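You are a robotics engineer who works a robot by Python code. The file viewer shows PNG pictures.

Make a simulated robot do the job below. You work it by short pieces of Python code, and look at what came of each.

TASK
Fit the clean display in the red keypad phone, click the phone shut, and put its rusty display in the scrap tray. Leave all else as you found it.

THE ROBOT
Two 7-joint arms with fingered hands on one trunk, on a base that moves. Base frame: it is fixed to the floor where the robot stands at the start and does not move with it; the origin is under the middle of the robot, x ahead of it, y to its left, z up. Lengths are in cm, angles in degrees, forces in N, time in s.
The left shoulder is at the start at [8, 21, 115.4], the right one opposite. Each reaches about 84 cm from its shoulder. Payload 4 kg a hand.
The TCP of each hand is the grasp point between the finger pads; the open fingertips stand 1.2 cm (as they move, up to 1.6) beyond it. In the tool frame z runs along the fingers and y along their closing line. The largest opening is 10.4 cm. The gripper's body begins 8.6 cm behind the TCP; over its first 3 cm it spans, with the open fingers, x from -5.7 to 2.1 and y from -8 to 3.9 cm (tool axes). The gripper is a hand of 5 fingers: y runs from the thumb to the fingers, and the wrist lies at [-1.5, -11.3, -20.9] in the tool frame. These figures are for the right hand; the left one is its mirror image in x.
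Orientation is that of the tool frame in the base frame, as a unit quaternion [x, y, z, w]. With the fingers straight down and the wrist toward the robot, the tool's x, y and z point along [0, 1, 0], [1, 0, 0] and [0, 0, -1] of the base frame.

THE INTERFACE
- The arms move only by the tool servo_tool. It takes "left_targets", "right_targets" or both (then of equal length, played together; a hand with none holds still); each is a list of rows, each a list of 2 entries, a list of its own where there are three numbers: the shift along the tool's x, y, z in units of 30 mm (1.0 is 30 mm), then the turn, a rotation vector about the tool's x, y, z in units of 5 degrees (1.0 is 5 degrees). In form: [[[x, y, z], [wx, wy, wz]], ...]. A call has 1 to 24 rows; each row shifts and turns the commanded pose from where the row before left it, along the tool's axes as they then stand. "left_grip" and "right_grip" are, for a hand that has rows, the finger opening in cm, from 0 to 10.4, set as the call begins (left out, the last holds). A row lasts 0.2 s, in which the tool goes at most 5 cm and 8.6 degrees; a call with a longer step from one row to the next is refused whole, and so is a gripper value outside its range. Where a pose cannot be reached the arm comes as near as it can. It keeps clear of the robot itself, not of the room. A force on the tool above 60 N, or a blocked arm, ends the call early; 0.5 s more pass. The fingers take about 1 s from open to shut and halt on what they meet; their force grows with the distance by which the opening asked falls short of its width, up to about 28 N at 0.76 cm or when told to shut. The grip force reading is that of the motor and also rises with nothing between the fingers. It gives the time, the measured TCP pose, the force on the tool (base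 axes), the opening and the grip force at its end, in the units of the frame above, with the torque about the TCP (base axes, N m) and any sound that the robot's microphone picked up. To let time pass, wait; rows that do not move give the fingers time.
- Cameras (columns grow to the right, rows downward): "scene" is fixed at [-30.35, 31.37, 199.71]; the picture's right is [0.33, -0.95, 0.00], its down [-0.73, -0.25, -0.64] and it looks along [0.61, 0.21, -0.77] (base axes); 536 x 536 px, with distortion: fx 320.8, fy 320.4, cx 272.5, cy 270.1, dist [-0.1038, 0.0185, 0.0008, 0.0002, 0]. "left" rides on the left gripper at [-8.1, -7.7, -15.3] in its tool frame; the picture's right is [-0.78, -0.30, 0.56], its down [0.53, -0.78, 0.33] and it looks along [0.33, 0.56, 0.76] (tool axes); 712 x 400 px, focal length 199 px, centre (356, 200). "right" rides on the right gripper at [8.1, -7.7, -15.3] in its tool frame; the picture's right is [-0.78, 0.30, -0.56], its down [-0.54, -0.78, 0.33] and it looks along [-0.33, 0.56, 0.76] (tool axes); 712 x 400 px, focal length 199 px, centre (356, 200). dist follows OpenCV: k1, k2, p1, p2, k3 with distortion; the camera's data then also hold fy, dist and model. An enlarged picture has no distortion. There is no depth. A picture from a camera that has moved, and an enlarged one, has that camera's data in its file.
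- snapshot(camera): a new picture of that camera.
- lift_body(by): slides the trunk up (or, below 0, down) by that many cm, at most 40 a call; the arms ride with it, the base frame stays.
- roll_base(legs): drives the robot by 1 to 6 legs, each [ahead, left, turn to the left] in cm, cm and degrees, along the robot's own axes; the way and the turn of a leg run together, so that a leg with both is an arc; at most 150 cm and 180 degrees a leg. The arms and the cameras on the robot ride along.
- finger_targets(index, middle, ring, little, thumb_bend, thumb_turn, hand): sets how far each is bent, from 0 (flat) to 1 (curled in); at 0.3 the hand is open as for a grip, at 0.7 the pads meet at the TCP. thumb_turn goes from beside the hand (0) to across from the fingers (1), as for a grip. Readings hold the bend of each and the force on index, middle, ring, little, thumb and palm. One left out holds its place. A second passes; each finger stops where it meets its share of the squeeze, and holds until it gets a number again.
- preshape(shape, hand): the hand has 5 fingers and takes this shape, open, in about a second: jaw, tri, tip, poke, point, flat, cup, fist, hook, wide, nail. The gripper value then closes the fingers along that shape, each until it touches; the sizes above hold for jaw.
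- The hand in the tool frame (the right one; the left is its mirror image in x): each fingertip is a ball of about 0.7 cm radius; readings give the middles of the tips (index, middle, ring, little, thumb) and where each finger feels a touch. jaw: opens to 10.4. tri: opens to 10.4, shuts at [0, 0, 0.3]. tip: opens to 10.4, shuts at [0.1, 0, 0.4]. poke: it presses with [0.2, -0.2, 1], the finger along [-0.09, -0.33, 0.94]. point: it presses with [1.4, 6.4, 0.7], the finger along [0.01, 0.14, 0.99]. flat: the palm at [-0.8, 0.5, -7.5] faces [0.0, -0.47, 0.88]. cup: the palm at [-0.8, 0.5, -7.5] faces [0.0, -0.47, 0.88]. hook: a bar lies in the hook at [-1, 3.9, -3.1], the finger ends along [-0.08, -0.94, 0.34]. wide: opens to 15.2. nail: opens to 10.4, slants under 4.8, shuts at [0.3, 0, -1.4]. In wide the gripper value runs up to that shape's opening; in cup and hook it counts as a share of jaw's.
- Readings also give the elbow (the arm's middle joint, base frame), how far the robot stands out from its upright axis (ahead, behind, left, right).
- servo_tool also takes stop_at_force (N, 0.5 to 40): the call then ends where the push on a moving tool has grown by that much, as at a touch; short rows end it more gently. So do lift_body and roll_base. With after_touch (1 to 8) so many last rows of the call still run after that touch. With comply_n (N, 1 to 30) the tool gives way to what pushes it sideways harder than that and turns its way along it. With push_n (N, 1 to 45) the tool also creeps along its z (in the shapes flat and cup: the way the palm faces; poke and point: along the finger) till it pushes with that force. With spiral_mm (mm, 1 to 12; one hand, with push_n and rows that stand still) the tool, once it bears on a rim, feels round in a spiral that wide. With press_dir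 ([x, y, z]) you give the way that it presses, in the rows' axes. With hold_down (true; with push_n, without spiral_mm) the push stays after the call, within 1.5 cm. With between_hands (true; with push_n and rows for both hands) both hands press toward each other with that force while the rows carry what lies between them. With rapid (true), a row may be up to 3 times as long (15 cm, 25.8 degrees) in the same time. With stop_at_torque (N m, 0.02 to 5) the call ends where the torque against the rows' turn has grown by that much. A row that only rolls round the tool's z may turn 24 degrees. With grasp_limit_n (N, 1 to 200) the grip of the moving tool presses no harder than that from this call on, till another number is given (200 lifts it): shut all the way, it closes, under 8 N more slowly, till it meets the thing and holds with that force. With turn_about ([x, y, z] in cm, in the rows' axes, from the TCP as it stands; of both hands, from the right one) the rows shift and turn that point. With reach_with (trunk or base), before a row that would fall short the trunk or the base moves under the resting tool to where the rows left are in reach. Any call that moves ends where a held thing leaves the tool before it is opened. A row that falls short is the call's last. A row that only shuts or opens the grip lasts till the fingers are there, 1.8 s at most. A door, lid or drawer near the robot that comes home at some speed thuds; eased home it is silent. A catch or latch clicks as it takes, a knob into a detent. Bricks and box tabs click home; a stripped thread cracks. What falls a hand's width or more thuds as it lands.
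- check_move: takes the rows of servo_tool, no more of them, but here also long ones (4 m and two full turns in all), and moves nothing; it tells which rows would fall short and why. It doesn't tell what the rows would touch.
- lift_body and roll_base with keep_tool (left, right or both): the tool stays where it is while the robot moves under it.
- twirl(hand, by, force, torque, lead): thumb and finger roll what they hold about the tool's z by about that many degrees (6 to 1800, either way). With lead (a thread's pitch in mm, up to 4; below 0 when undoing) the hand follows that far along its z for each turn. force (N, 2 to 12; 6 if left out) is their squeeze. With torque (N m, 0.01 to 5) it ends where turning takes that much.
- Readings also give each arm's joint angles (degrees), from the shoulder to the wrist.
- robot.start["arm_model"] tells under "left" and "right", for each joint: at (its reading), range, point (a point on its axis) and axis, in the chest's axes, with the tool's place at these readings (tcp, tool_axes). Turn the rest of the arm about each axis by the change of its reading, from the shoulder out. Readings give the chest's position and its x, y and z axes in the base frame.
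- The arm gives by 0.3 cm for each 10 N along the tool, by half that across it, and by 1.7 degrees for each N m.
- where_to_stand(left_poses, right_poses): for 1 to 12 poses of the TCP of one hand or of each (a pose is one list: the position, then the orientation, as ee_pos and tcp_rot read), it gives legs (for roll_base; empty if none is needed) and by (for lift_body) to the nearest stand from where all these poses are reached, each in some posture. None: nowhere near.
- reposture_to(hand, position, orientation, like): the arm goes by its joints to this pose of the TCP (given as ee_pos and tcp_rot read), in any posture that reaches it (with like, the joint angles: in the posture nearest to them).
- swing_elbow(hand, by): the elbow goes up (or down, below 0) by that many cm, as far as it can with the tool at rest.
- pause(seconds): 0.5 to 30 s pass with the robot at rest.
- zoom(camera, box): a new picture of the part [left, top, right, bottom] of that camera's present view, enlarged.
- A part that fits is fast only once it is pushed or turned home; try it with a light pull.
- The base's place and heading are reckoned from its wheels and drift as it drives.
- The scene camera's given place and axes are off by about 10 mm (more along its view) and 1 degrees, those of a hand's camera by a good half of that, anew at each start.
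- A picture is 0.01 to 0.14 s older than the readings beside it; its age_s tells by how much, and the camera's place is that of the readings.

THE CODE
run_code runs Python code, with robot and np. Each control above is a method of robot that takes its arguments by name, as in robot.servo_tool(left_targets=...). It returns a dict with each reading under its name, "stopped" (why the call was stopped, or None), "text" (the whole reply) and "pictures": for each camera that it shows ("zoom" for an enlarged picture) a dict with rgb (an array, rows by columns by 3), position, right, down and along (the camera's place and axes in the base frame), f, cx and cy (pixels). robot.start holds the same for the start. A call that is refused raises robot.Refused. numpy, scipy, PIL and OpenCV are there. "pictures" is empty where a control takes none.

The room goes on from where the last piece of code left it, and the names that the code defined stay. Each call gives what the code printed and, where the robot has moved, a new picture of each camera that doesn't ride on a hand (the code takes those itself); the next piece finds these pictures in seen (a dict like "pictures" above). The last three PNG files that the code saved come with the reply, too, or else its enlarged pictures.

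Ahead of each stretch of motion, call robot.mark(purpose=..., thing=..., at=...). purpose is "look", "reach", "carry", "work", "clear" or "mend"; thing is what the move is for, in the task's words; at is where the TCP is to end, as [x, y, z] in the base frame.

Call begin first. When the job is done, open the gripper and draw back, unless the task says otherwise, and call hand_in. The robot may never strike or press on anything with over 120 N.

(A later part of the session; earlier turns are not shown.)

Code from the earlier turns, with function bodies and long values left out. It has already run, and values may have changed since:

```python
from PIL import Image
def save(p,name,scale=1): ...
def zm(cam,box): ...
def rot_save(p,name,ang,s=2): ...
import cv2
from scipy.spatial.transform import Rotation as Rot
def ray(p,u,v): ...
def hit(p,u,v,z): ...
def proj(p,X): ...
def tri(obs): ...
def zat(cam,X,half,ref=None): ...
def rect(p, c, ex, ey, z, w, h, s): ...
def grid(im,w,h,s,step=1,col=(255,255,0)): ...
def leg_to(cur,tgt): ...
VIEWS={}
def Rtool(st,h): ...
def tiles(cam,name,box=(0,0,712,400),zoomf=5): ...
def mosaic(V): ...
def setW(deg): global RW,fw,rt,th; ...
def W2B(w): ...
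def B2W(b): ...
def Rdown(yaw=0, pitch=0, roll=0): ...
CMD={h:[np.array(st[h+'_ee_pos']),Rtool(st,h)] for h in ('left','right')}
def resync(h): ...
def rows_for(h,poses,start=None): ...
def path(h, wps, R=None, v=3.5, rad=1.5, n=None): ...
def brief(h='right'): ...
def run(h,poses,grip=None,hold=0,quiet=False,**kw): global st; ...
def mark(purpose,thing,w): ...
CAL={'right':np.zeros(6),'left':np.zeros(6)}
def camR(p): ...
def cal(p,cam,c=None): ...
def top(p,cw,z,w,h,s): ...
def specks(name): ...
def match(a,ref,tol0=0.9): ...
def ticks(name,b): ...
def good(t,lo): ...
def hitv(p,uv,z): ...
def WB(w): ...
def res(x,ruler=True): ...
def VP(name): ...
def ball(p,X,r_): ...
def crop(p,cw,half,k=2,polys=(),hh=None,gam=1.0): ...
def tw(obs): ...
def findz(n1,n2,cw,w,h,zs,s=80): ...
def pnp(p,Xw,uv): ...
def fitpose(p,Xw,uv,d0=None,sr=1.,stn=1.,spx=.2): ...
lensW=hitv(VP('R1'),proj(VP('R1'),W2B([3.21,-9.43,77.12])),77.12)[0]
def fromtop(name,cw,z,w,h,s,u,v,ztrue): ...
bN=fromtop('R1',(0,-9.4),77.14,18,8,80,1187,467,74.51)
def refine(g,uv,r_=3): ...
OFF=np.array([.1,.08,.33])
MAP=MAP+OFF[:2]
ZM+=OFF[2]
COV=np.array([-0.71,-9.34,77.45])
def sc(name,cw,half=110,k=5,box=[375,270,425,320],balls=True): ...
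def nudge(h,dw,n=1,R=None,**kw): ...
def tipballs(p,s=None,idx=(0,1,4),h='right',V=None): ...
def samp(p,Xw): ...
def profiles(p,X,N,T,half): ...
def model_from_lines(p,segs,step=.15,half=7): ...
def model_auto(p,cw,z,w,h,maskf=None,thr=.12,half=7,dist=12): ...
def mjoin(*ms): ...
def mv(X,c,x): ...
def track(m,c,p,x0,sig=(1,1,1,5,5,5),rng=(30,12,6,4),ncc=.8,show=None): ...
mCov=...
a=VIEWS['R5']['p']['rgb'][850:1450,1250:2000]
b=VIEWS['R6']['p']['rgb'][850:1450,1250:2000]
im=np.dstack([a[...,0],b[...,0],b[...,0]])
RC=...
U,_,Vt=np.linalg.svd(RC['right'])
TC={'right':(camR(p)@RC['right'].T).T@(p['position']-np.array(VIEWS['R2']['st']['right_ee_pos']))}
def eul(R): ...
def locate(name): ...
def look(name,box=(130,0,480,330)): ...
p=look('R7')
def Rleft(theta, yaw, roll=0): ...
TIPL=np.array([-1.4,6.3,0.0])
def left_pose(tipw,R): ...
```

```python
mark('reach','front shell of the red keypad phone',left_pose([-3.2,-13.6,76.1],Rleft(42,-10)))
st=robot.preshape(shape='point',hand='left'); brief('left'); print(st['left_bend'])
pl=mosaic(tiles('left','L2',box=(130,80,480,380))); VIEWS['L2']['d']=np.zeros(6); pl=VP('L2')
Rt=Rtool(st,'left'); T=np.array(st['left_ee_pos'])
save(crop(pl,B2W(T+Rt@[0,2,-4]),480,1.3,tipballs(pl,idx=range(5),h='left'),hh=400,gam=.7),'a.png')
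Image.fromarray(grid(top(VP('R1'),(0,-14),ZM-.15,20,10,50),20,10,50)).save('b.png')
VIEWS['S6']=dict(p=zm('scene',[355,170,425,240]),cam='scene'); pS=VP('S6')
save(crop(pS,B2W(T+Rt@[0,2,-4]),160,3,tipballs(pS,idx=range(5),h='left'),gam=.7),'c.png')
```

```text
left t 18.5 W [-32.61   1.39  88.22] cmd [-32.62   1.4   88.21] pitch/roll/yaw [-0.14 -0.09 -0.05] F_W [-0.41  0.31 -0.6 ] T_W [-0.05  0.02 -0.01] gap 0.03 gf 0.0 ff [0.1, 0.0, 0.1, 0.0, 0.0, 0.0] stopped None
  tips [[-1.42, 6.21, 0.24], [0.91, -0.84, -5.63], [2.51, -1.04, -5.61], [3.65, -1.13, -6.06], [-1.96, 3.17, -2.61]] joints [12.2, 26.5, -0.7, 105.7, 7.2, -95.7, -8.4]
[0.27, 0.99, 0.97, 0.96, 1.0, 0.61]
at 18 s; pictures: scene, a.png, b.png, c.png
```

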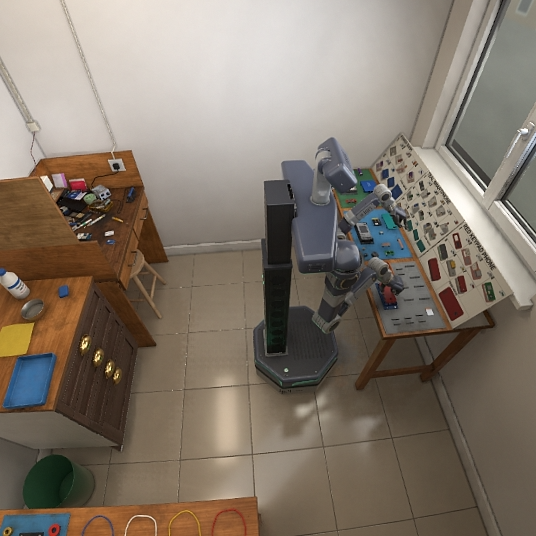

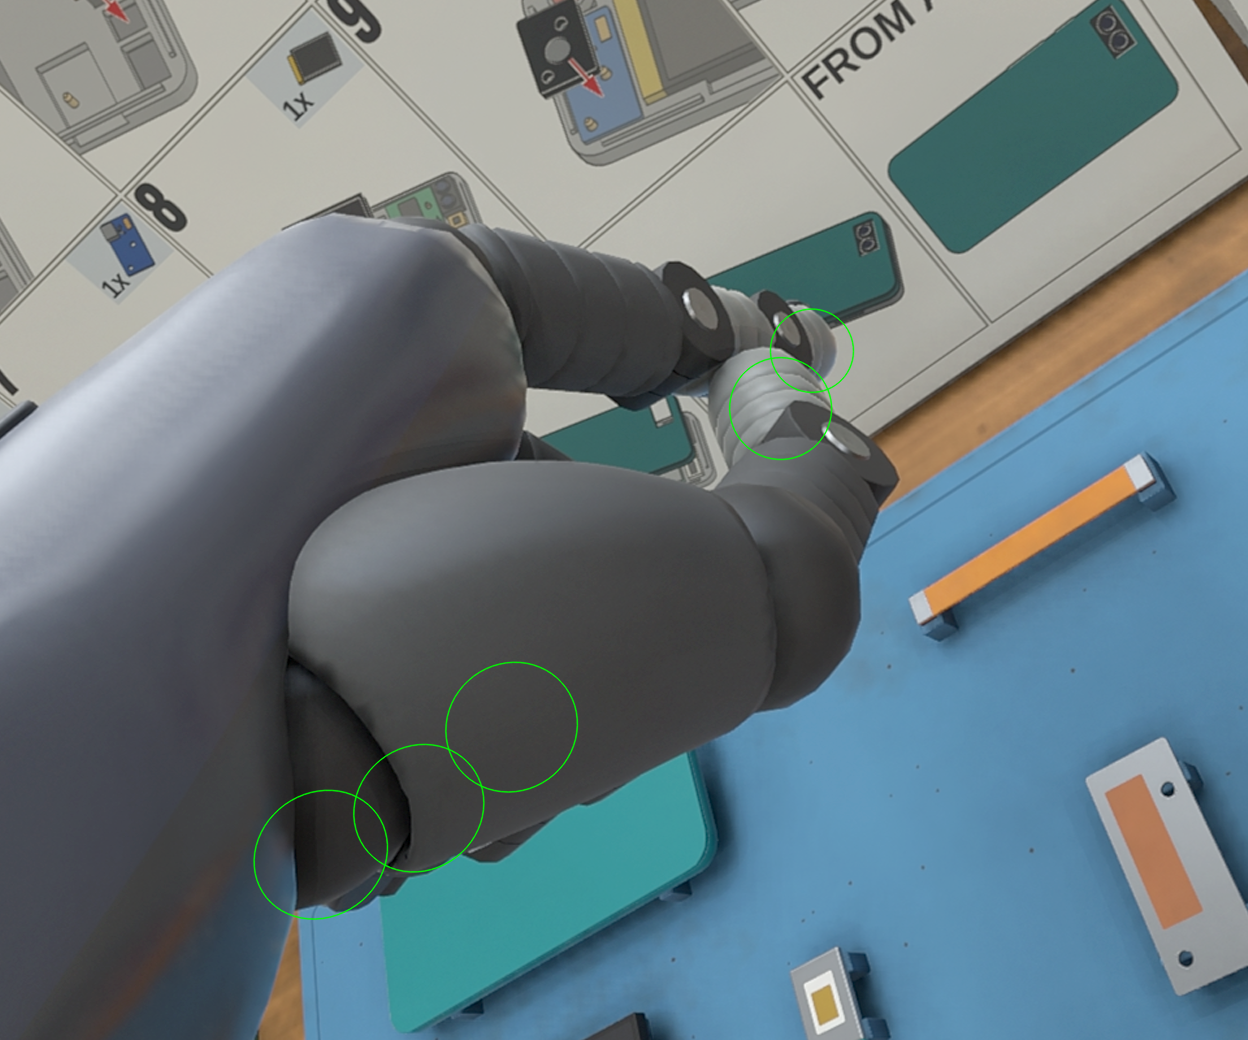

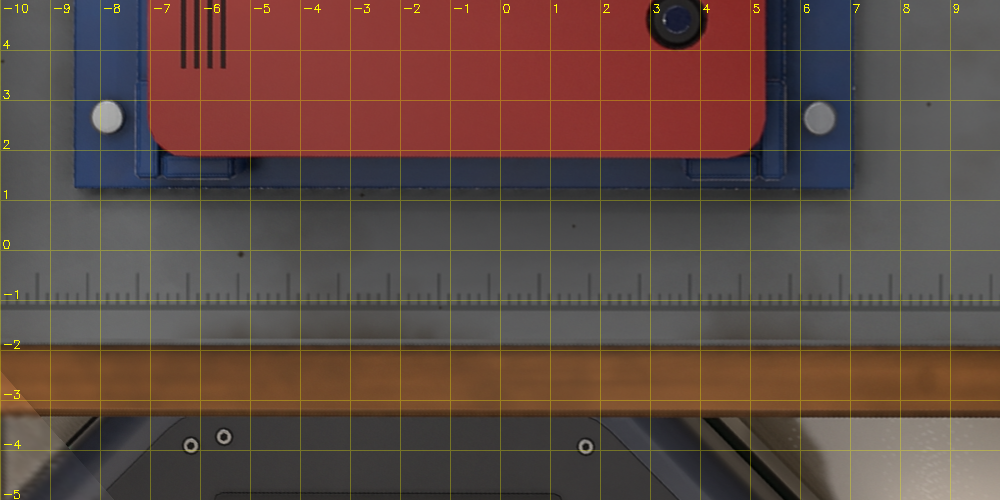

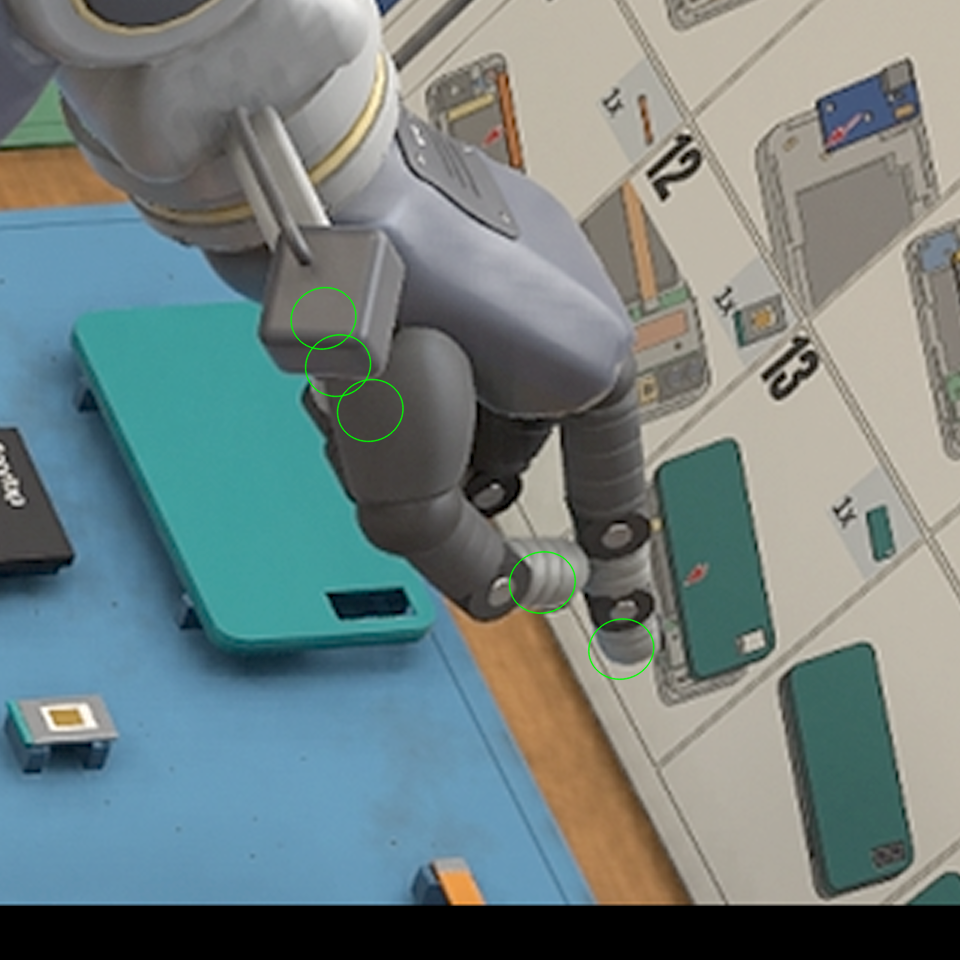

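```python
Rt=Rtool(st,'left'); T=np.array(st['left_ee_pos']); qq=crop(pS,B2W(T+Rt@[0,2,-4]),160,3)
def intool(p,uv,x,T,Rt):
    d=Rt.T@ray(p,*uv); o=Rt.T@(p['position']-T); return o+d*(x-o[0])/d[0]
print('mid PIP',intool(qq,(492,504),.3,T,Rt),'idx PIP',intool(qq,(618,547),-2,T,Rt),'idx DIP',intool(qq,(625,620),-2,T,Rt))
TIPL=np.array([-1.42,6.25,0.2]); RL=Rleft(42,0)
w=left_pose([-2.7,-14.3,76.7],RL); print(w)
def retime(poses,R0_,R,frac):
    n=len(poses); rv=Rot.from_matrix(R0_.T@R).as_rotvec(); out=[]
    for i,(q_,_) in enumerate(poses):
        t=min(1,(i+1)/(n*frac)); out.append((q_,R0_@Rot.from_rotvec(rv*(.45*t+.55*(3*t*t-2*t**3))).as_matrix()))
    return out
poses=retime(path('left',[[-27,-21,84],[-15,-22.5,75],[-5,-21.5,73.2],w],RL,rad=7,n=22),CMD['left'][1],RL,.62)
for q_,Q in poses: print(B2W(q_),'tip',B2W(q_+Q@TIPL),'thumb',B2W(q_+Q@[0,-6,.2]),'knuckle',B2W(q_+Q@[-1,6,-8.5]),'cam',B2W(q_+Q@[-8.1,-7.7,-15.3]))
c=robot.check_move(left_targets=rows_for('left',poses)); print(c['text'])
```

```text
mid PIP [ 0.3   2.67 -3.02] idx PIP [-2.    4.63 -3.6 ] idx DIP [-2.    5.59 -1.26]
[ -4.12 -18.63  72.19]
[-32.34   0.28  88.  ] tip [-30.91   6.53  88.  ] thumb [-32.34  -5.71  87.6 ] knuckle [-31.34   6.    96.69] cam [-24.26  -7.92 103.05]
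[-31.98  -1.13  87.73] tip [-30.56   5.11  88.03] thumb [-31.99  -7.1   87.05] knuckle [-30.99   4.17  96.69] cam [-23.91 -10.04 102.38]
[-31.56  -2.81  87.42] tip [-30.14   3.41  88.08] thumb [-31.56  -8.73  86.39] knuckle [-30.57   1.96  96.66] cam [-23.49 -12.55 101.52]
[-31.08  -4.72  87.06] tip [-29.66   1.44  88.13] thumb [-31.08 -10.56  85.64] knuckle [-30.09  -0.57  96.6 ] cam [-23.   -15.38 100.49]
[-30.55  -6.84  86.66] tip [-29.13  -0.78  88.18] thumb [-30.55 -12.56  84.83] knuckle [-29.56  -3.39  96.48] cam [-22.47 -18.44  99.28]
[-29.98  -9.13  86.23] tip [-28.55  -3.2   88.21] thumb [-29.98 -14.69  83.97] knuckle [-28.98  -6.45  96.28] cam [-21.89 -21.66  97.92]
[-29.36 -11.57  85.77] tip [-27.94  -5.81  88.21] thumb [-29.36 -16.94  83.08] knuckle [-28.37  -9.68  96.  ] cam [-21.28 -24.98  96.45]
[-28.72 -14.13  85.29] tip [-27.3   -8.58  88.17] thumb [-28.72 -19.27  82.19] knuckle [-27.73 -13.04  95.64] cam [-20.63 -28.32  94.89]
[-27.87 -16.68  84.65] tip [-26.45 -11.36  87.94] thumb [-27.87 -21.58  81.17] knuckle [-26.88 -16.38  95.05] cam [-19.78 -31.56  93.16]
[-26.52 -18.94  83.64] tip [-25.09 -13.86  87.29] thumb [-26.52 -23.57  79.82] knuckle [-25.52 -19.37  94.03] cam [-18.42 -34.37  91.07]
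[-24.66 -20.58  82.24] tip [-23.24 -15.75  86.21] thumb [-24.66 -24.97  78.14] knuckle [-23.66 -21.67  92.59] cam [-16.56 -36.46  88.68]
[-22.49 -21.5   80.62] tip [-21.07 -16.89  84.84] thumb [-22.49 -25.65  76.28] knuckle [-21.49 -23.15  90.89] cam [-14.39 -37.7   86.18]
[-20.24 -21.84  78.94] tip [-18.82 -17.42  83.36] thumb [-20.24 -25.8   74.43] knuckle [-19.24 -23.93  89.13] cam [-12.14 -38.27  83.79]
[-17.96 -22.06  77.38] tip [-16.54 -17.73  81.9 ] thumb [-17.96 -25.93  72.79] knuckle [-16.96 -24.37  87.53] cam [ -9.86 -38.59  81.9 ]
[-15.63 -22.19  76.06] tip [-14.21 -17.86  80.57] thumb [-15.63 -26.06  71.47] knuckle [-14.63 -24.49  86.21] cam [ -7.53 -38.71  80.58]
[-13.29 -22.2   75.03] tip [-11.87 -17.87  79.54] thumb [-13.29 -26.06  70.44] knuckle [-12.29 -24.5   85.18] cam [ -5.19 -38.72  79.55]
[-11.01 -22.09  74.31] tip [ -9.59 -17.76  78.83] thumb [-11.01 -25.95  69.72] knuckle [-10.01 -24.39  84.46] cam [ -2.91 -38.61  78.83]
[ -8.84 -21.85  73.88] tip [ -7.42 -17.52  78.39] thumb [ -8.84 -25.72  69.29] knuckle [ -7.84 -24.15  84.03] cam [ -0.74 -38.37  78.4 ]
[ -6.93 -21.43  73.47] tip [ -5.51 -17.1   77.98] thumb [ -6.93 -25.3   68.87] knuckle [ -5.93 -23.73  83.61] cam [  1.17 -37.95  77.98]
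[ -5.38 -20.73  73.02] tip [ -3.96 -16.4   77.53] thumb [ -5.38 -24.6   68.43] knuckle [ -4.38 -23.03  83.17] cam [  2.72 -37.25  77.54]
[ -4.47 -19.69  72.57] tip [ -3.05 -15.36  77.08] thumb [ -4.47 -23.55  67.97] knuckle [ -3.47 -21.99  82.71] cam [  3.63 -36.21  77.08]
[ -4.12 -18.63  72.19] tip [ -2.7 -14.3  76.7] thumb [ -4.12 -22.5   67.6 ] knuckle [ -3.12 -20.93  82.34] cam [  3.98 -35.15  76.7 ]
every row is in reach
left fingertips at the last pose, as now bent (base frame): [[70.3, 16.1, 76.7], [68.4, 25.3, 75.3], [69.8, 26.1, 75.3], [70.8, 26.9, 75.4], [68.1, 19.7, 76.3]]
at 18 s; pictures: scene
```

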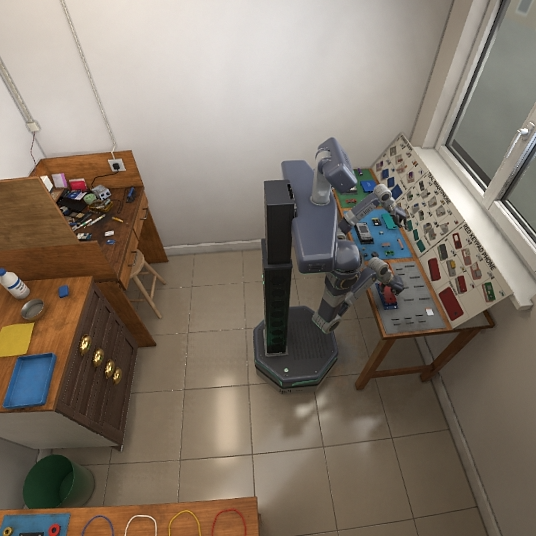

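```python
RL=Rleft(48,0); w=left_pose([-2.7,-14.0,76.7],RL); print(w)
poses=retime(path('left',[[-27,-21,84],[-15,-22.5,75.5],[-5,-21.5,73.7],w],RL,rad=7,n=21),CMD['left'][1],RL,.62)
c=robot.check_move(left_targets=rows_for('left',poses)); print(c['text'].split('\n')[0])
assert 'every row' in c['text']
mark('reach','front shell of the red keypad phone',w)
st=robot.finger_targets(thumb_bend=0.3,thumb_turn=0.97,hand='left')
run('left',poses); brief('right')
pl=mosaic(tiles('left','L3',box=(250,60,560,330),zoomf=6)); save(VIEWS['L3']['base'],'a.png',2)
p=look('R8'); save(crop(p,[-2,-11.5,77.4],380,1.5,tipballs(p,idx=[0],h='left'),hh=330,gam=.75),'b.png')
```

```text
[ -4.12 -18.78  72.67]
left hand would fall short: row 18 (row 18: the arm would meet the robot's body; short by 2.1 cm and 0.0 degrees; another posture of the arm reaches the last pose; with reach_with the robot looks for a place from which the rows are in reach)
Traceback (most recent call last):
  File "code30", line 4, in <module>
    assert 'every row' in c['text']
           ^^^^^^^^^^^^^^^^^^^^^^^^
AssertionError
at 18 s; pictures: scene
```

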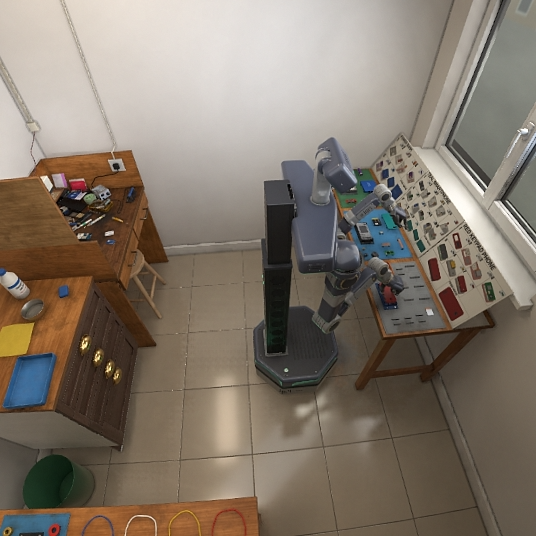

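```python
def lplan(theta,yaw,back=0,n=21):
    R=Rleft(theta,yaw); w=left_pose([-2.7,-14.0,76.7],R); wf=left_pose([-2.7,-11.9,76.05],R)
    wps=[left_pose(t,R) for t in ([-25,-16.5+back,87.5],[-14,-17.3+back,80.3],[-4.5,-16.3+back,78.2])]+[w]
    poses=retime(path('left',wps,R,rad=7,n=n),CMD['left'][1],R,.62)
    return R,w,poses,poses+[(W2B(wf),R)]
for theta,yaw,back in ((48,0,0),(48,-8,0),(48,-15,0),(50,-20,0),(45,-10,0),(48,-8,-1),(48,-15,-1)):
    R,w,poses,pp=lplan(theta,yaw,back)
    c=robot.check_move(left_targets=rows_for('left',pp)); print(theta,yaw,back,c['text'].split('\n')[0][:200])
print(B2W(st['right_elbow']),B2W(st['left_elbow']),B2W(st['chest position']))
```

```text
48 0 0 left hand would fall short: row 18 (row 18: the arm would meet the robot's body; short by 2.2 cm and 0.0 degrees; another posture of the arm reaches the last pose; with reach_with the robot looks for 
48 -8 0 every row is in reach
48 -15 0 every row is in reach
50 -20 0 every row is in reach
45 -10 0 every row is in reach
48 -8 -1 every row is in reach
48 -15 -1 every row is in reach
[ 15.24 -43.36  85.23] [-30.18 -30.66  87.58] [ -6.88 -49.64 115.33]
at 18 s; pictures: scene
```

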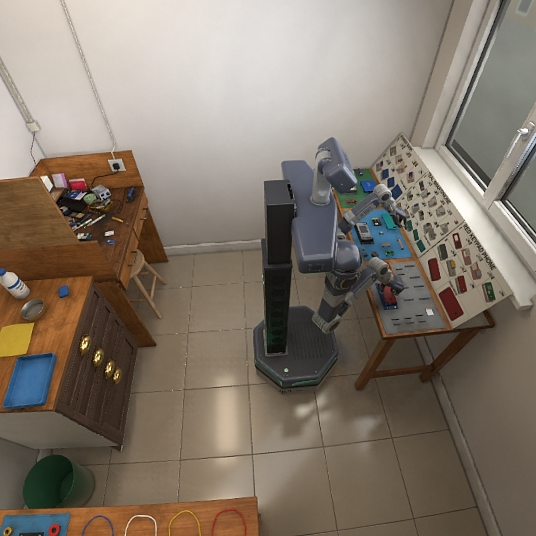

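```python
RL,w,poses,pp=lplan(50,-12,-.3)
c=robot.check_move(left_targets=rows_for('left',pp)); print(c['text'].split('\n')[0])
assert 'every row' in c['text']
mark('reach','front shell of the red keypad phone',w)
st=robot.finger_targets(thumb_bend=0.3,thumb_turn=0.97,hand='left')
run('left',poses); brief('right')
pl=mosaic(tiles('left','L3',box=(250,60,560,330),zoomf=6)); save(VIEWS['L3']['base'],'a.png',2)
p=look('R8'); save(crop(p,[-2,-11.5,77.4],380,1.5,tipballs(p,idx=[0],h='left'),hh=330,gam=.75),'b.png')
```

```text
every row is in reach
left t 25.9 W [ -5.15 -18.7   72.87] cmd [ -5.11 -18.51  72.84] pitch/roll/yaw [ 40.08   0.27 -12.03] F_W [ 0.14 -0.18  0.5 ] T_W [ 0.01 -0.03  0.04] gap 9.85 gf 0.1 ff [0.0, 0.0, 0.0, 0.0, 0.1, 0.1] stopped None
  tips [[-1.23, 5.36, 0.39], [0.96, -0.71, -5.8], [2.51, -1.04, -6.34], [3.7, -0.93, -6.34], [-0.52, -5.97, 0.11]] joints [6.1, -41.0, -36.6, 94.7, 35.5, 26.8, -53.4]
  > left joints allow a turn about the tool's z of: [170.0, -10.0]
right t 25.9 W [-0.54 -9.12 77.78] cmd [-0.56 -9.11 77.77] pitch/roll/yaw [-0.11  0.03 -0.16] F_W [ 0.22  0.45 -0.6 ] T_W [ 0.03 -0.03  0.01] gap 4.23 gf 14.3 ff [7.5, 6.1, 0.0, 0.0, 13.3, 0.1] stopped None
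  tips [[0.9, 2.76, 0.44], [-0.81, 2.8, 0.42], [-2.51, -0.36, -6.64], [-3.68, -0.62, -7.01], [-0.11, -3.19, 0.27]] joints [-16.1, 0.7, -16.4, 111.8, -19.0, -80.7, 30.3]
  > right_touch: [[0.87, 2.28, 0.43], [-0.89, 2.27, 0.41], -, -, [0.01, -2.82, 0.23]]
  > left joints allow a turn about the tool's z of: [170.0, -10.0]
R8 specks 23 err 0.04 tcp read [-0.54 -9.12 77.78] seen [-0.63 -9.15 77.79] eul [-0.08 -0.01 -0.19]
at 26 s; pictures: scene, a.png, b.png
```

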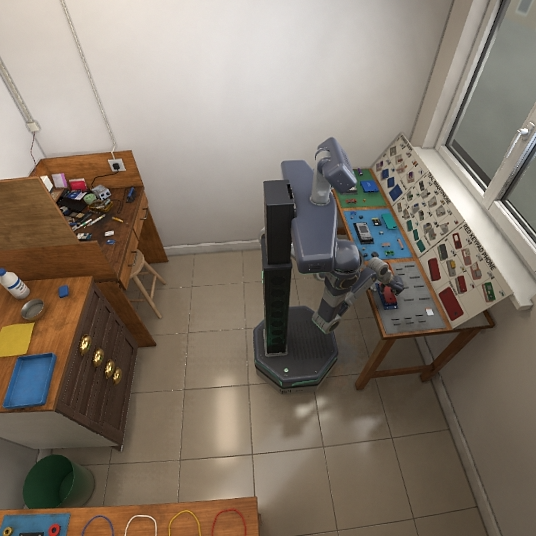

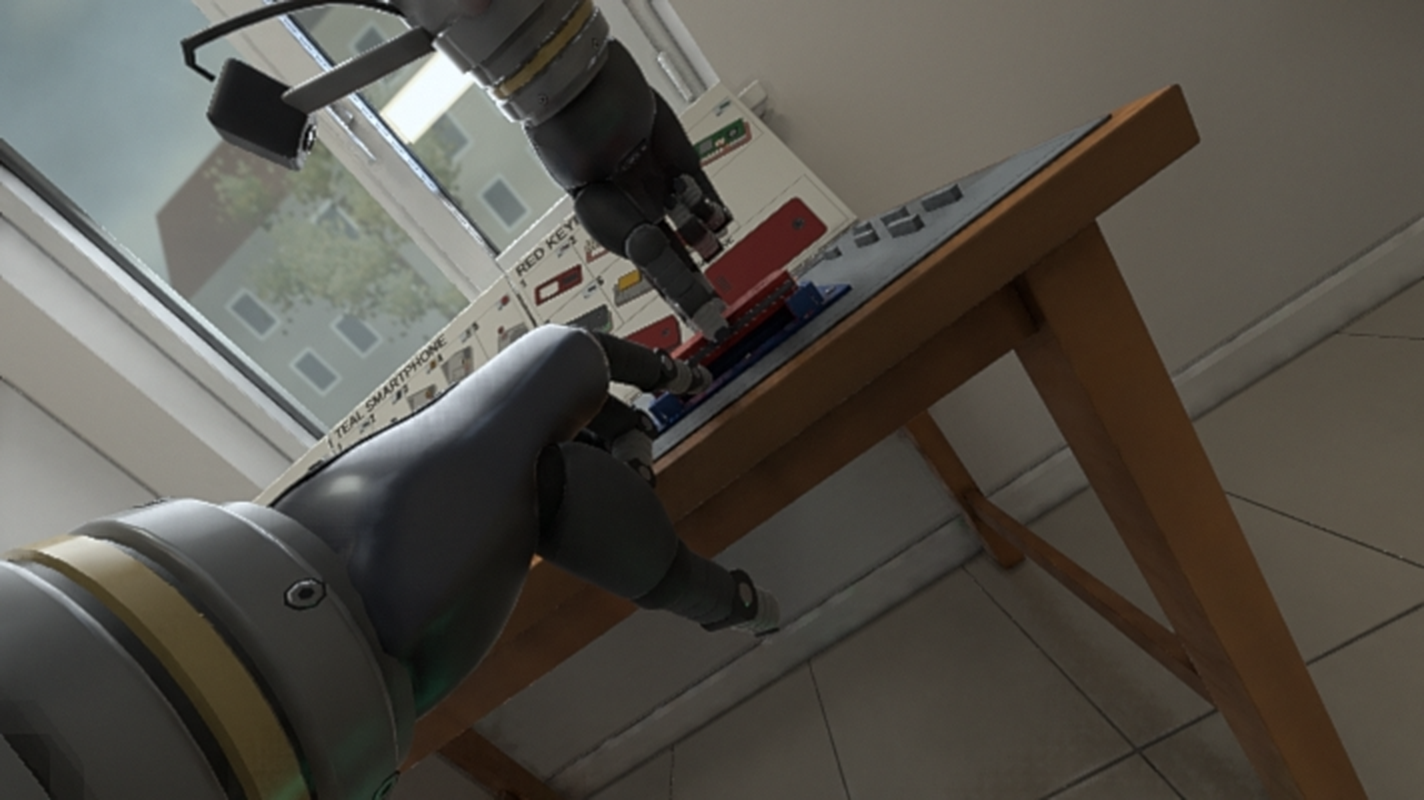

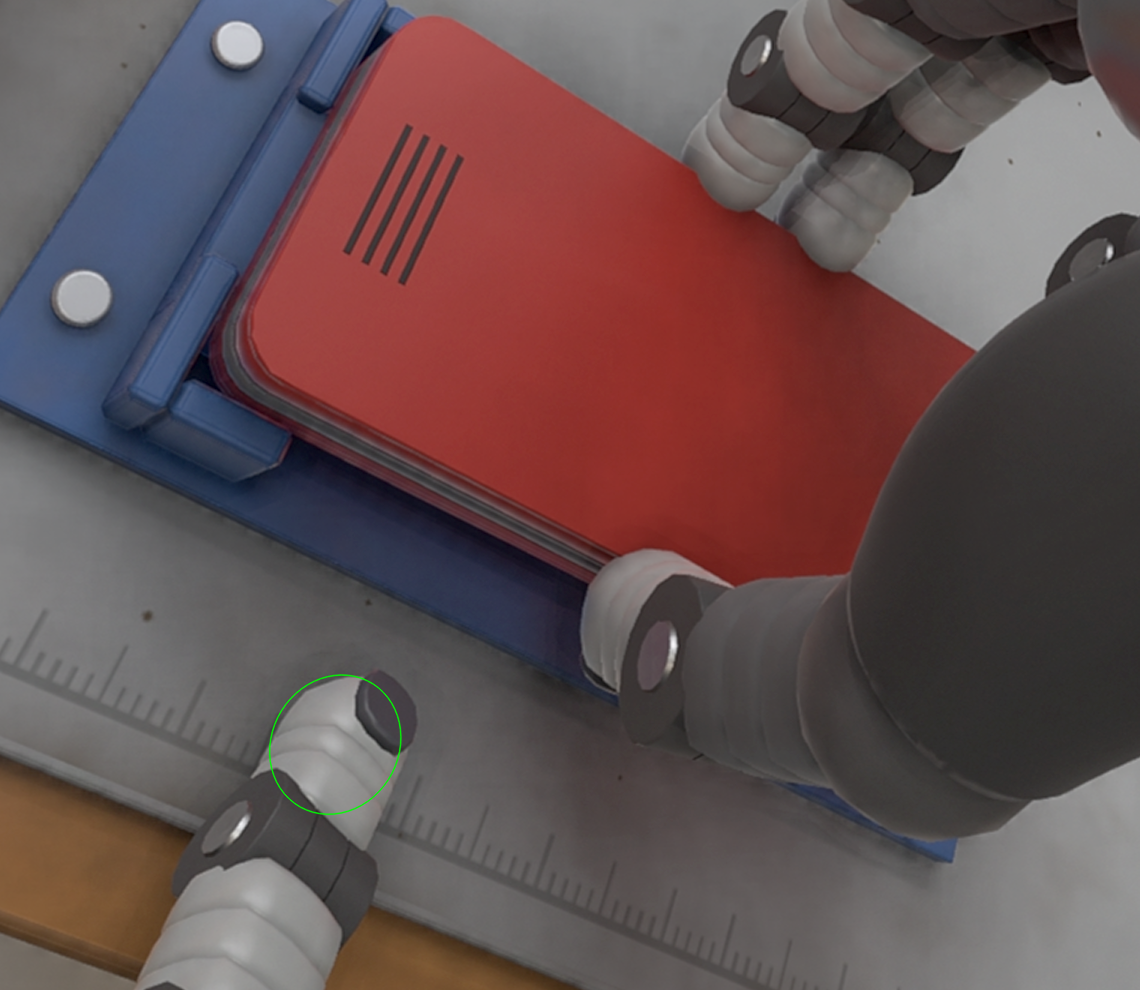

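```python
Rt=Rtool(st,'left'); T=np.array(st['left_ee_pos']); print('tip',B2W(T+Rt@np.array(st['left_fingertips'][0])),st['left_bend'],st['left_shape'])
def side(p,b,ca,cz,w,h,s,gam=.55):
    us,vs=np.meshgrid(np.arange(int(w*s)),np.arange(int(h*s)))
    X=np.stack([ca+(us-w*s/2)/s,np.full(us.shape,float(b)),cz-(vs-h*s/2)/s],-1).reshape(-1,3)
    uv=proj(p,WB(X)).reshape(us.shape+(2,)).astype(np.float32)
    im=cv2.remap(p['rgb'],uv[...,0],uv[...,1],cv2.INTER_CUBIC); return (255*(im/255.)**gam).astype(np.uint8)
VIEWS['L3']['d']=np.zeros(6); pl=VP('L3'); print(B2W(pl['position']))
Image.fromarray(grid(side(pl,-11.86,-1,76,16,8,95),16,8,95)).save('a.png')
save(crop(pl,[-3,-15,75.5],300,2,tipballs(pl,idx=[0],h='left'),gam=.5),'b.png')
```

```text
tip [ -3.02 -14.7   76.02] [0.33, 1.0, 1.0, 0.98, 0.34, 0.96] fingers
[ -0.08 -35.92  79.71]
at 26 s; pictures: a.png, b.png
```

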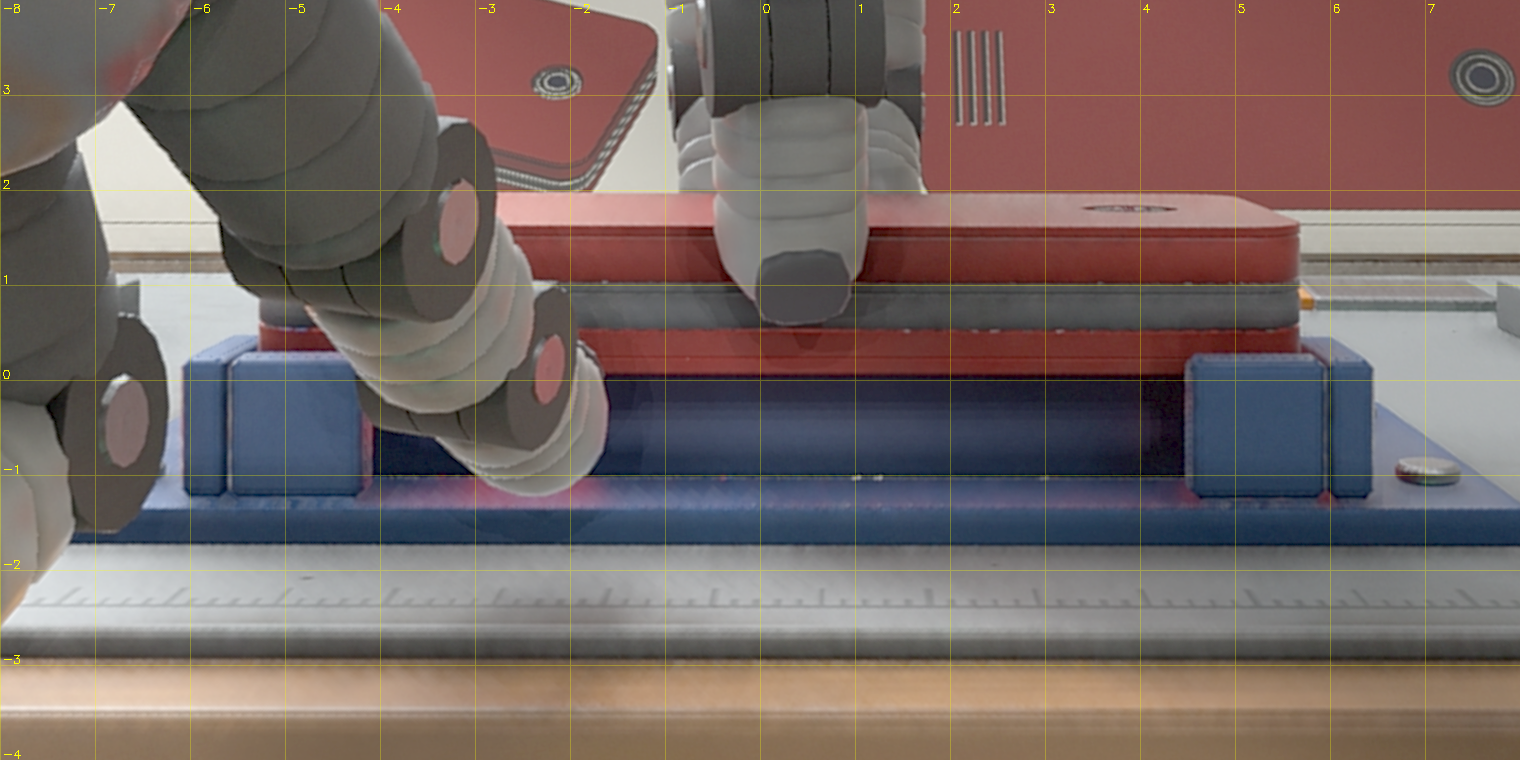

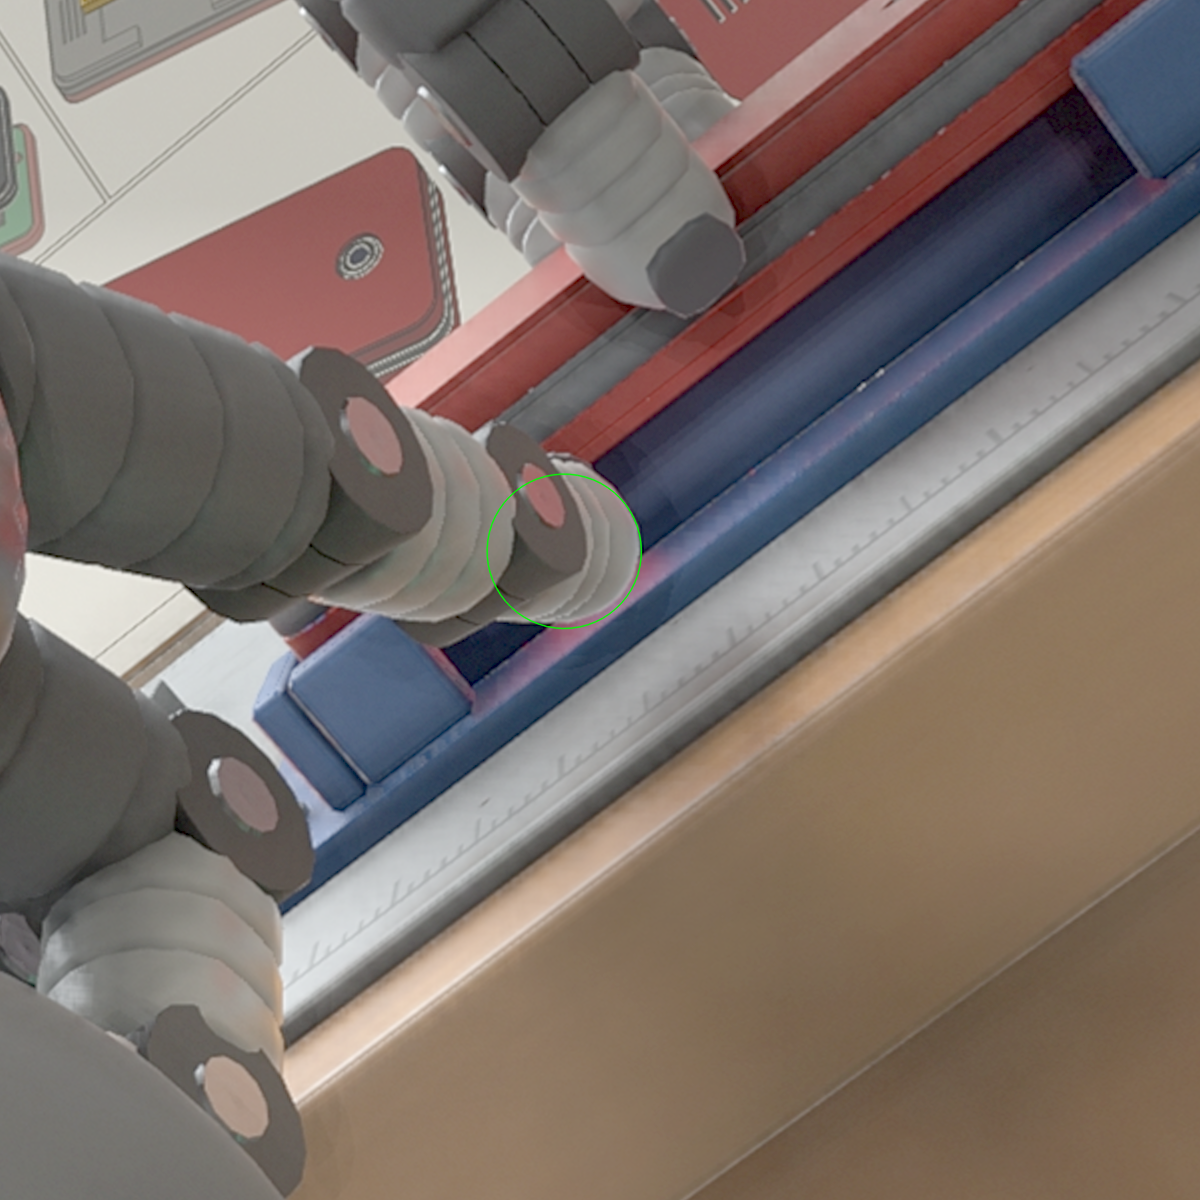

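```python
pl0=VP('L3'); q3=crop(pl0,[-3,-15,75.5],300,2)
Rt=Rtool(st,'left'); T=np.array(st['left_ee_pos'])
pip=intool(q3,(243,793),.25,T,Rt); dip=intool(q3,(237,1095),.25,T,Rt); print('mid PIP',pip,'DIP',dip)
print('idx PIP',intool(q3,(372,433),-2.0,T,Rt),'DIP',intool(q3,(543,495),-1.95,T,Rt))
def sidepx(p,b,ca,cz,w,h,s,u,v): return proj(p,W2B([ca+(u-w*s/2)/s,b,cz-(v-h*s/2)/s]))[0]
# features seen in the side view
sp3=[sidepx(pl0,-11.86,-1,76,16,8,95,*uv) for uv in ((306,578),(994,564),(1427,465),(1130,209))]
j1=np.argmin(np.linalg.norm(MAP-[-5.2,-14.1],axis=1)); j2=np.argmin(np.linalg.norm(MAP-[1.5,-13.5],axis=1)); print(MAP[j1],MAP[j2])
pR=VP('R8'); xx=track(mCov,COV,pR,[0,0,0,0,0,0],rng=(12,6,4))
Xw=np.array([[*MAP[j1],ZM],[*MAP[j2],ZM],bN+OFF,lensW+OFF+xx[:3]])
dd,e=fitpose(VIEWS['L3']['p'],Xw,np.array(sp3),CAL['left'],sr=.3,stn=.3,spx=.5); print(dd-CAL['left'],e); VIEWS['L3']['d']=dd-CAL['left']
pl=VP('L3'); print(B2W(pl['position']))
q3c=dict(q3); q3c.update({k:pl[k] for k in ('position','right','down','along')})
X,r_=tri([(q3c,566,547),(crop(pR,[-2,-11.5,77.4],380,1.5,hh=330),341,743)]); tipW=B2W(X); print('tip',tipW,r_)
D=np.array([-2.7,-12.25,76.08])-tipW; print('move',D)
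for nm,v in (('pip',pip),('dip',dip)):
    for dx in (.7,2.3,3.5): print(nm,dx,B2W(T+Rt@(v+[dx,0,0]))+D)
Image.fromarray(grid(side(pl,-11.86,-1,76,16,6,95),16,6,95)).save('a.png')
```

```text
mid PIP [ 0.25  2.28 -3.22] DIP [ 0.25 -0.46 -4.09]
idx PIP [-2.    3.93 -3.73] DIP [-1.95  4.69 -1.18]
[ -5.17 -14.06] [  1.47 -13.5 ]
  track: used 207/334 inl 204 med 0.06px shift [-0.02 -0.    0.03] rot [-0.22  0.    0.45] sd [0.01 0.02 0.04 0.29 0.16 0.09]
[ 0.14 -0.08 -0.04  0.21  0.13 -0.06] 0.3676489989207852
[  0.01 -36.02  79.5 ]
tip [ -2.9  -14.66  75.86] [0. 0.]
move [0.2  2.41 0.22]
pip 0.7 [ -5.93 -16.42  77.04]
pip 2.3 [ -7.49 -16.08  77.04]
pip 3.5 [ -8.66 -15.83  77.05]
dip 0.7 [ -6.48 -19.01  75.93]
dip 2.3 [ -8.05 -18.68  75.94]
dip 3.5 [ -9.22 -18.43  75.95]
at 26 s; pictures: a.png
```

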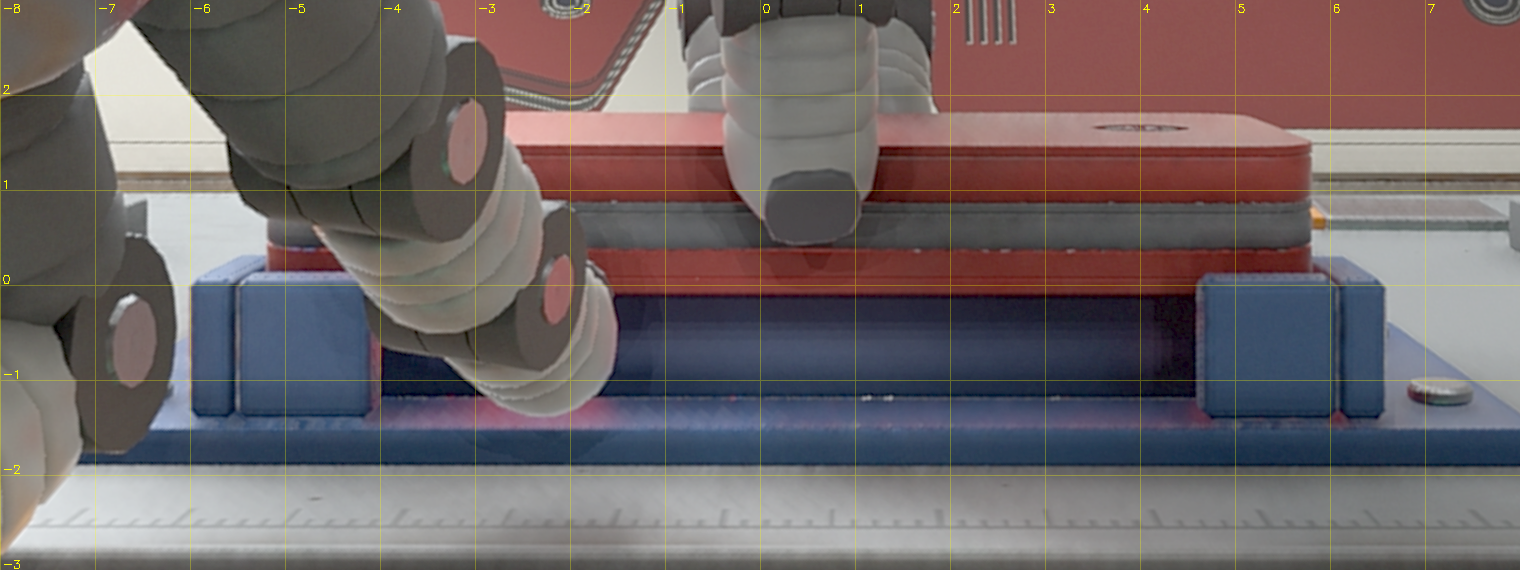

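```python
p0,R0_=CMD['left']
steps=[[.1,.7,.16],[.2,1.4,.28],[.2,1.75,.28],[.2,2.0,.28],[.2,2.2,.28],[.2,2.4,.28],[.2,2.6,.28]]
mark('work','front shell of the red keypad phone',B2W(p0)+[.2,2.4,.28])
run('left',[(p0+RW@np.array(s_),R0_) for s_ in steps],stop_at_force=5); brief('right')
def lookL(name,box=(300,100,460,220)):
    mosaic(tiles('left',name,box=box,zoomf=6)); V=VIEWS[name]; V['d']=np.zeros(6)
    # register on the holder's right-hand block and plate
    p=VP(name); x=trackcam(mJig,p); return p if x is None else x
def model_side(p,b,boxes,thr=.08):
    s=100; ca,cz,w,h=0,75.5,18,4; im=np.sqrt(side(p,b,ca,cz,w,h,s,1).astype(np.float32)); im=cv2.GaussianBlur(im,(0,0),1.5)
    gx=cv2.Sobel(im,cv2.CV_32F,1,0)/8;gy=cv2.Sobel(im,cv2.CV_32F,0,1)/8
    a,b_,c=[cv2.GaussianBlur(v.sum(2),(0,0),2) for v in (gx*gx,gx*gy,gy*gy)]
    lam=(a+c)/2+np.hypot((a-c)/2,b_); coh=np.hypot((a-c)/2,b_)/np.maximum((a+c)/2,1e-9); ang=.5*np.arctan2(2*b_,a-c); m=np.sqrt(lam)*(coh>.7)
    X=[];N=[];T=[]; ys,xs=np.where(m>thr); o=np.argsort(-m[ys,xs]); used=np.zeros(m.shape,np.uint8)
    for y,x in zip(ys[o],xs[o]):
        if used[y,x]: continue
        W_=np.array([ca+(x-w*s/2)/s,b,cz-(y-h*s/2)/s]); cv2.circle(used,(int(x),int(y)),10,1,-1)
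        if not any(B[0]<W_[0]<B[1] and B[2]<W_[2]<B[3] for B in boxes): continue
        n=np.array([np.cos(ang[y,x]),0,-np.sin(ang[y,x])]); X.append(W_);N.append(n);T.append([-n[2],0,n[0]])
    X,N,T=map(np.array,(X,N,T)); return dict(X=X,N=N,T=T,P=profiles(p,X,N,T,7),half=7)
pl=VP('L3')
mJig=mjoin(model_side(pl,-12.33,[(3.2,5.6,74.85,75.8),(3.6,5.5,75.9,76.2),(-7,-5.4,74.85,75.8)]),model_side(pl,-12.7,[(-6,7.2,74.1,74.68)])); print(len(mJig['X']))
def trackcam(m,p,rng=(35,15,6,4)):
    c=np.array([0,-12.4,75.2]); x=track(m,c,p,[0]*6,sig=(.3,.12,.3,.1,.3,.1),rng=rng)
    Rm=RW@Rot.from_rotvec(x[3:],degrees=True).as_matrix()@RW.T; cb=W2B(c)
    q=dict(p); q['position']=Rm.T@(p['position']-cb-RW@x[:3])+cb
    for k in ('right','down','along'): q[k]=Rm.T@p[k]
    return q
pl=lookL('L4'); print(B2W(pl['position']))
Image.fromarray(grid(side(pl,-11.86,-1,76.5,14,5,100),14,5,100)).save('a.png')
p=look('R9'); save(crop(p,[-2,-11.5,77.4],260,2,hh=200,gam=.75),'b.png'); xx=track(mCov,COV,p,[0]*6,rng=(12,6,4))
```

```text
left t 27.6 W [ -4.93 -16.84  73.11] cmd [ -4.93 -16.84  73.11] pitch/roll/yaw [ 40.18   0.19 -12.18] F_W [ 0.11 -1.16  0.4 ] T_W [ 0.05 -0.05  0.  ] gap 10.19 gf 1.3 ff [1.3, 0.1, 0.0, 0.1, 0.1, 0.0] stopped stopped in row 5 (left hand): the force on the tool changed by as much as was asked; the commanded pose now lies on the row's line, as far along as the tool got
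  tips [[-1.29, 5.78, 0.24], [0.96, -0.71, -5.8], [2.51, -1.04, -6.34], [3.7, -0.93, -6.34], [-0.52, -5.97, 0.11]] joints [9.2, -39.0, -37.7, 94.7, 36.0, 23.8, -54.3]
  > left_touch: [[-0.96, 6.27, 0.83], -, -, -, -]
  > left joints allow a turn about the tool's z of: [170.0, -10.0]
  > stopped in row 5 (left hand): the force on the tool changed by as much as was asked; the commanded pose now lies on the row's line, as far along as the tool got
right t 27.6 W [-0.54 -9.12 77.79] cmd [-0.56 -9.11 77.77] pitch/roll/yaw [-0.11  0.03 -0.29] F_W [-0.19  0.76 -0.8 ] T_W [-0.03  0.03 -0.04] gap 4.22 gf 14.3 ff [7.9, 6.3, 0.0, 0.1, 13.3, 0.0] stopped stopped in row 5 (left hand): the force on the tool changed by as much as was asked; the commanded pose now lies on the row's line, as far along as the tool got
  tips [[0.9, 2.76, 0.44], [-0.9, 2.79, 0.51], [-2.51, -0.36, -6.64], [-3.68, -0.62, -7.01], [-0.01, -3.14, 0.33]] joints [-16.1, 0.8, -16.4, 111.8, -19.0, -80.7, 30.3]
  > right_touch: [[0.91, 2.27, 0.35], [-0.87, 2.34, 0.49], -, -, [-0.03, -2.65, 0.31]]
  > left joints allow a turn about the tool's z of: [170.0, -10.0]
  > stopped in row 5 (left hand): the force on the tool changed by as much as was asked; the commanded pose now lies on the row's line, as far along as the tool got
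749
  track: used 669/749 inl 635 med 0.15px shift [-0.1   0.04  0.18] rot [ 0.01 -0.09 -0.02] sd [0.   0.01 0.   0.1  0.02 0.08]
[  0.17 -34.13  79.81]
R9 specks 23 err 0.04 tcp read [-0.54 -9.12 77.79] seen [-0.63 -9.14 77.81] eul [-0.06 -0.01 -0.22]
  track: used 209/334 inl 208 med 0.06px shift [-0.03  0.02  0.02] rot [-0.03 -0.13 -0.03] sd [0.01 0.02 0.04 0.29 0.16 0.09]
at 28 s; pictures: scene, a.png, b.png
```

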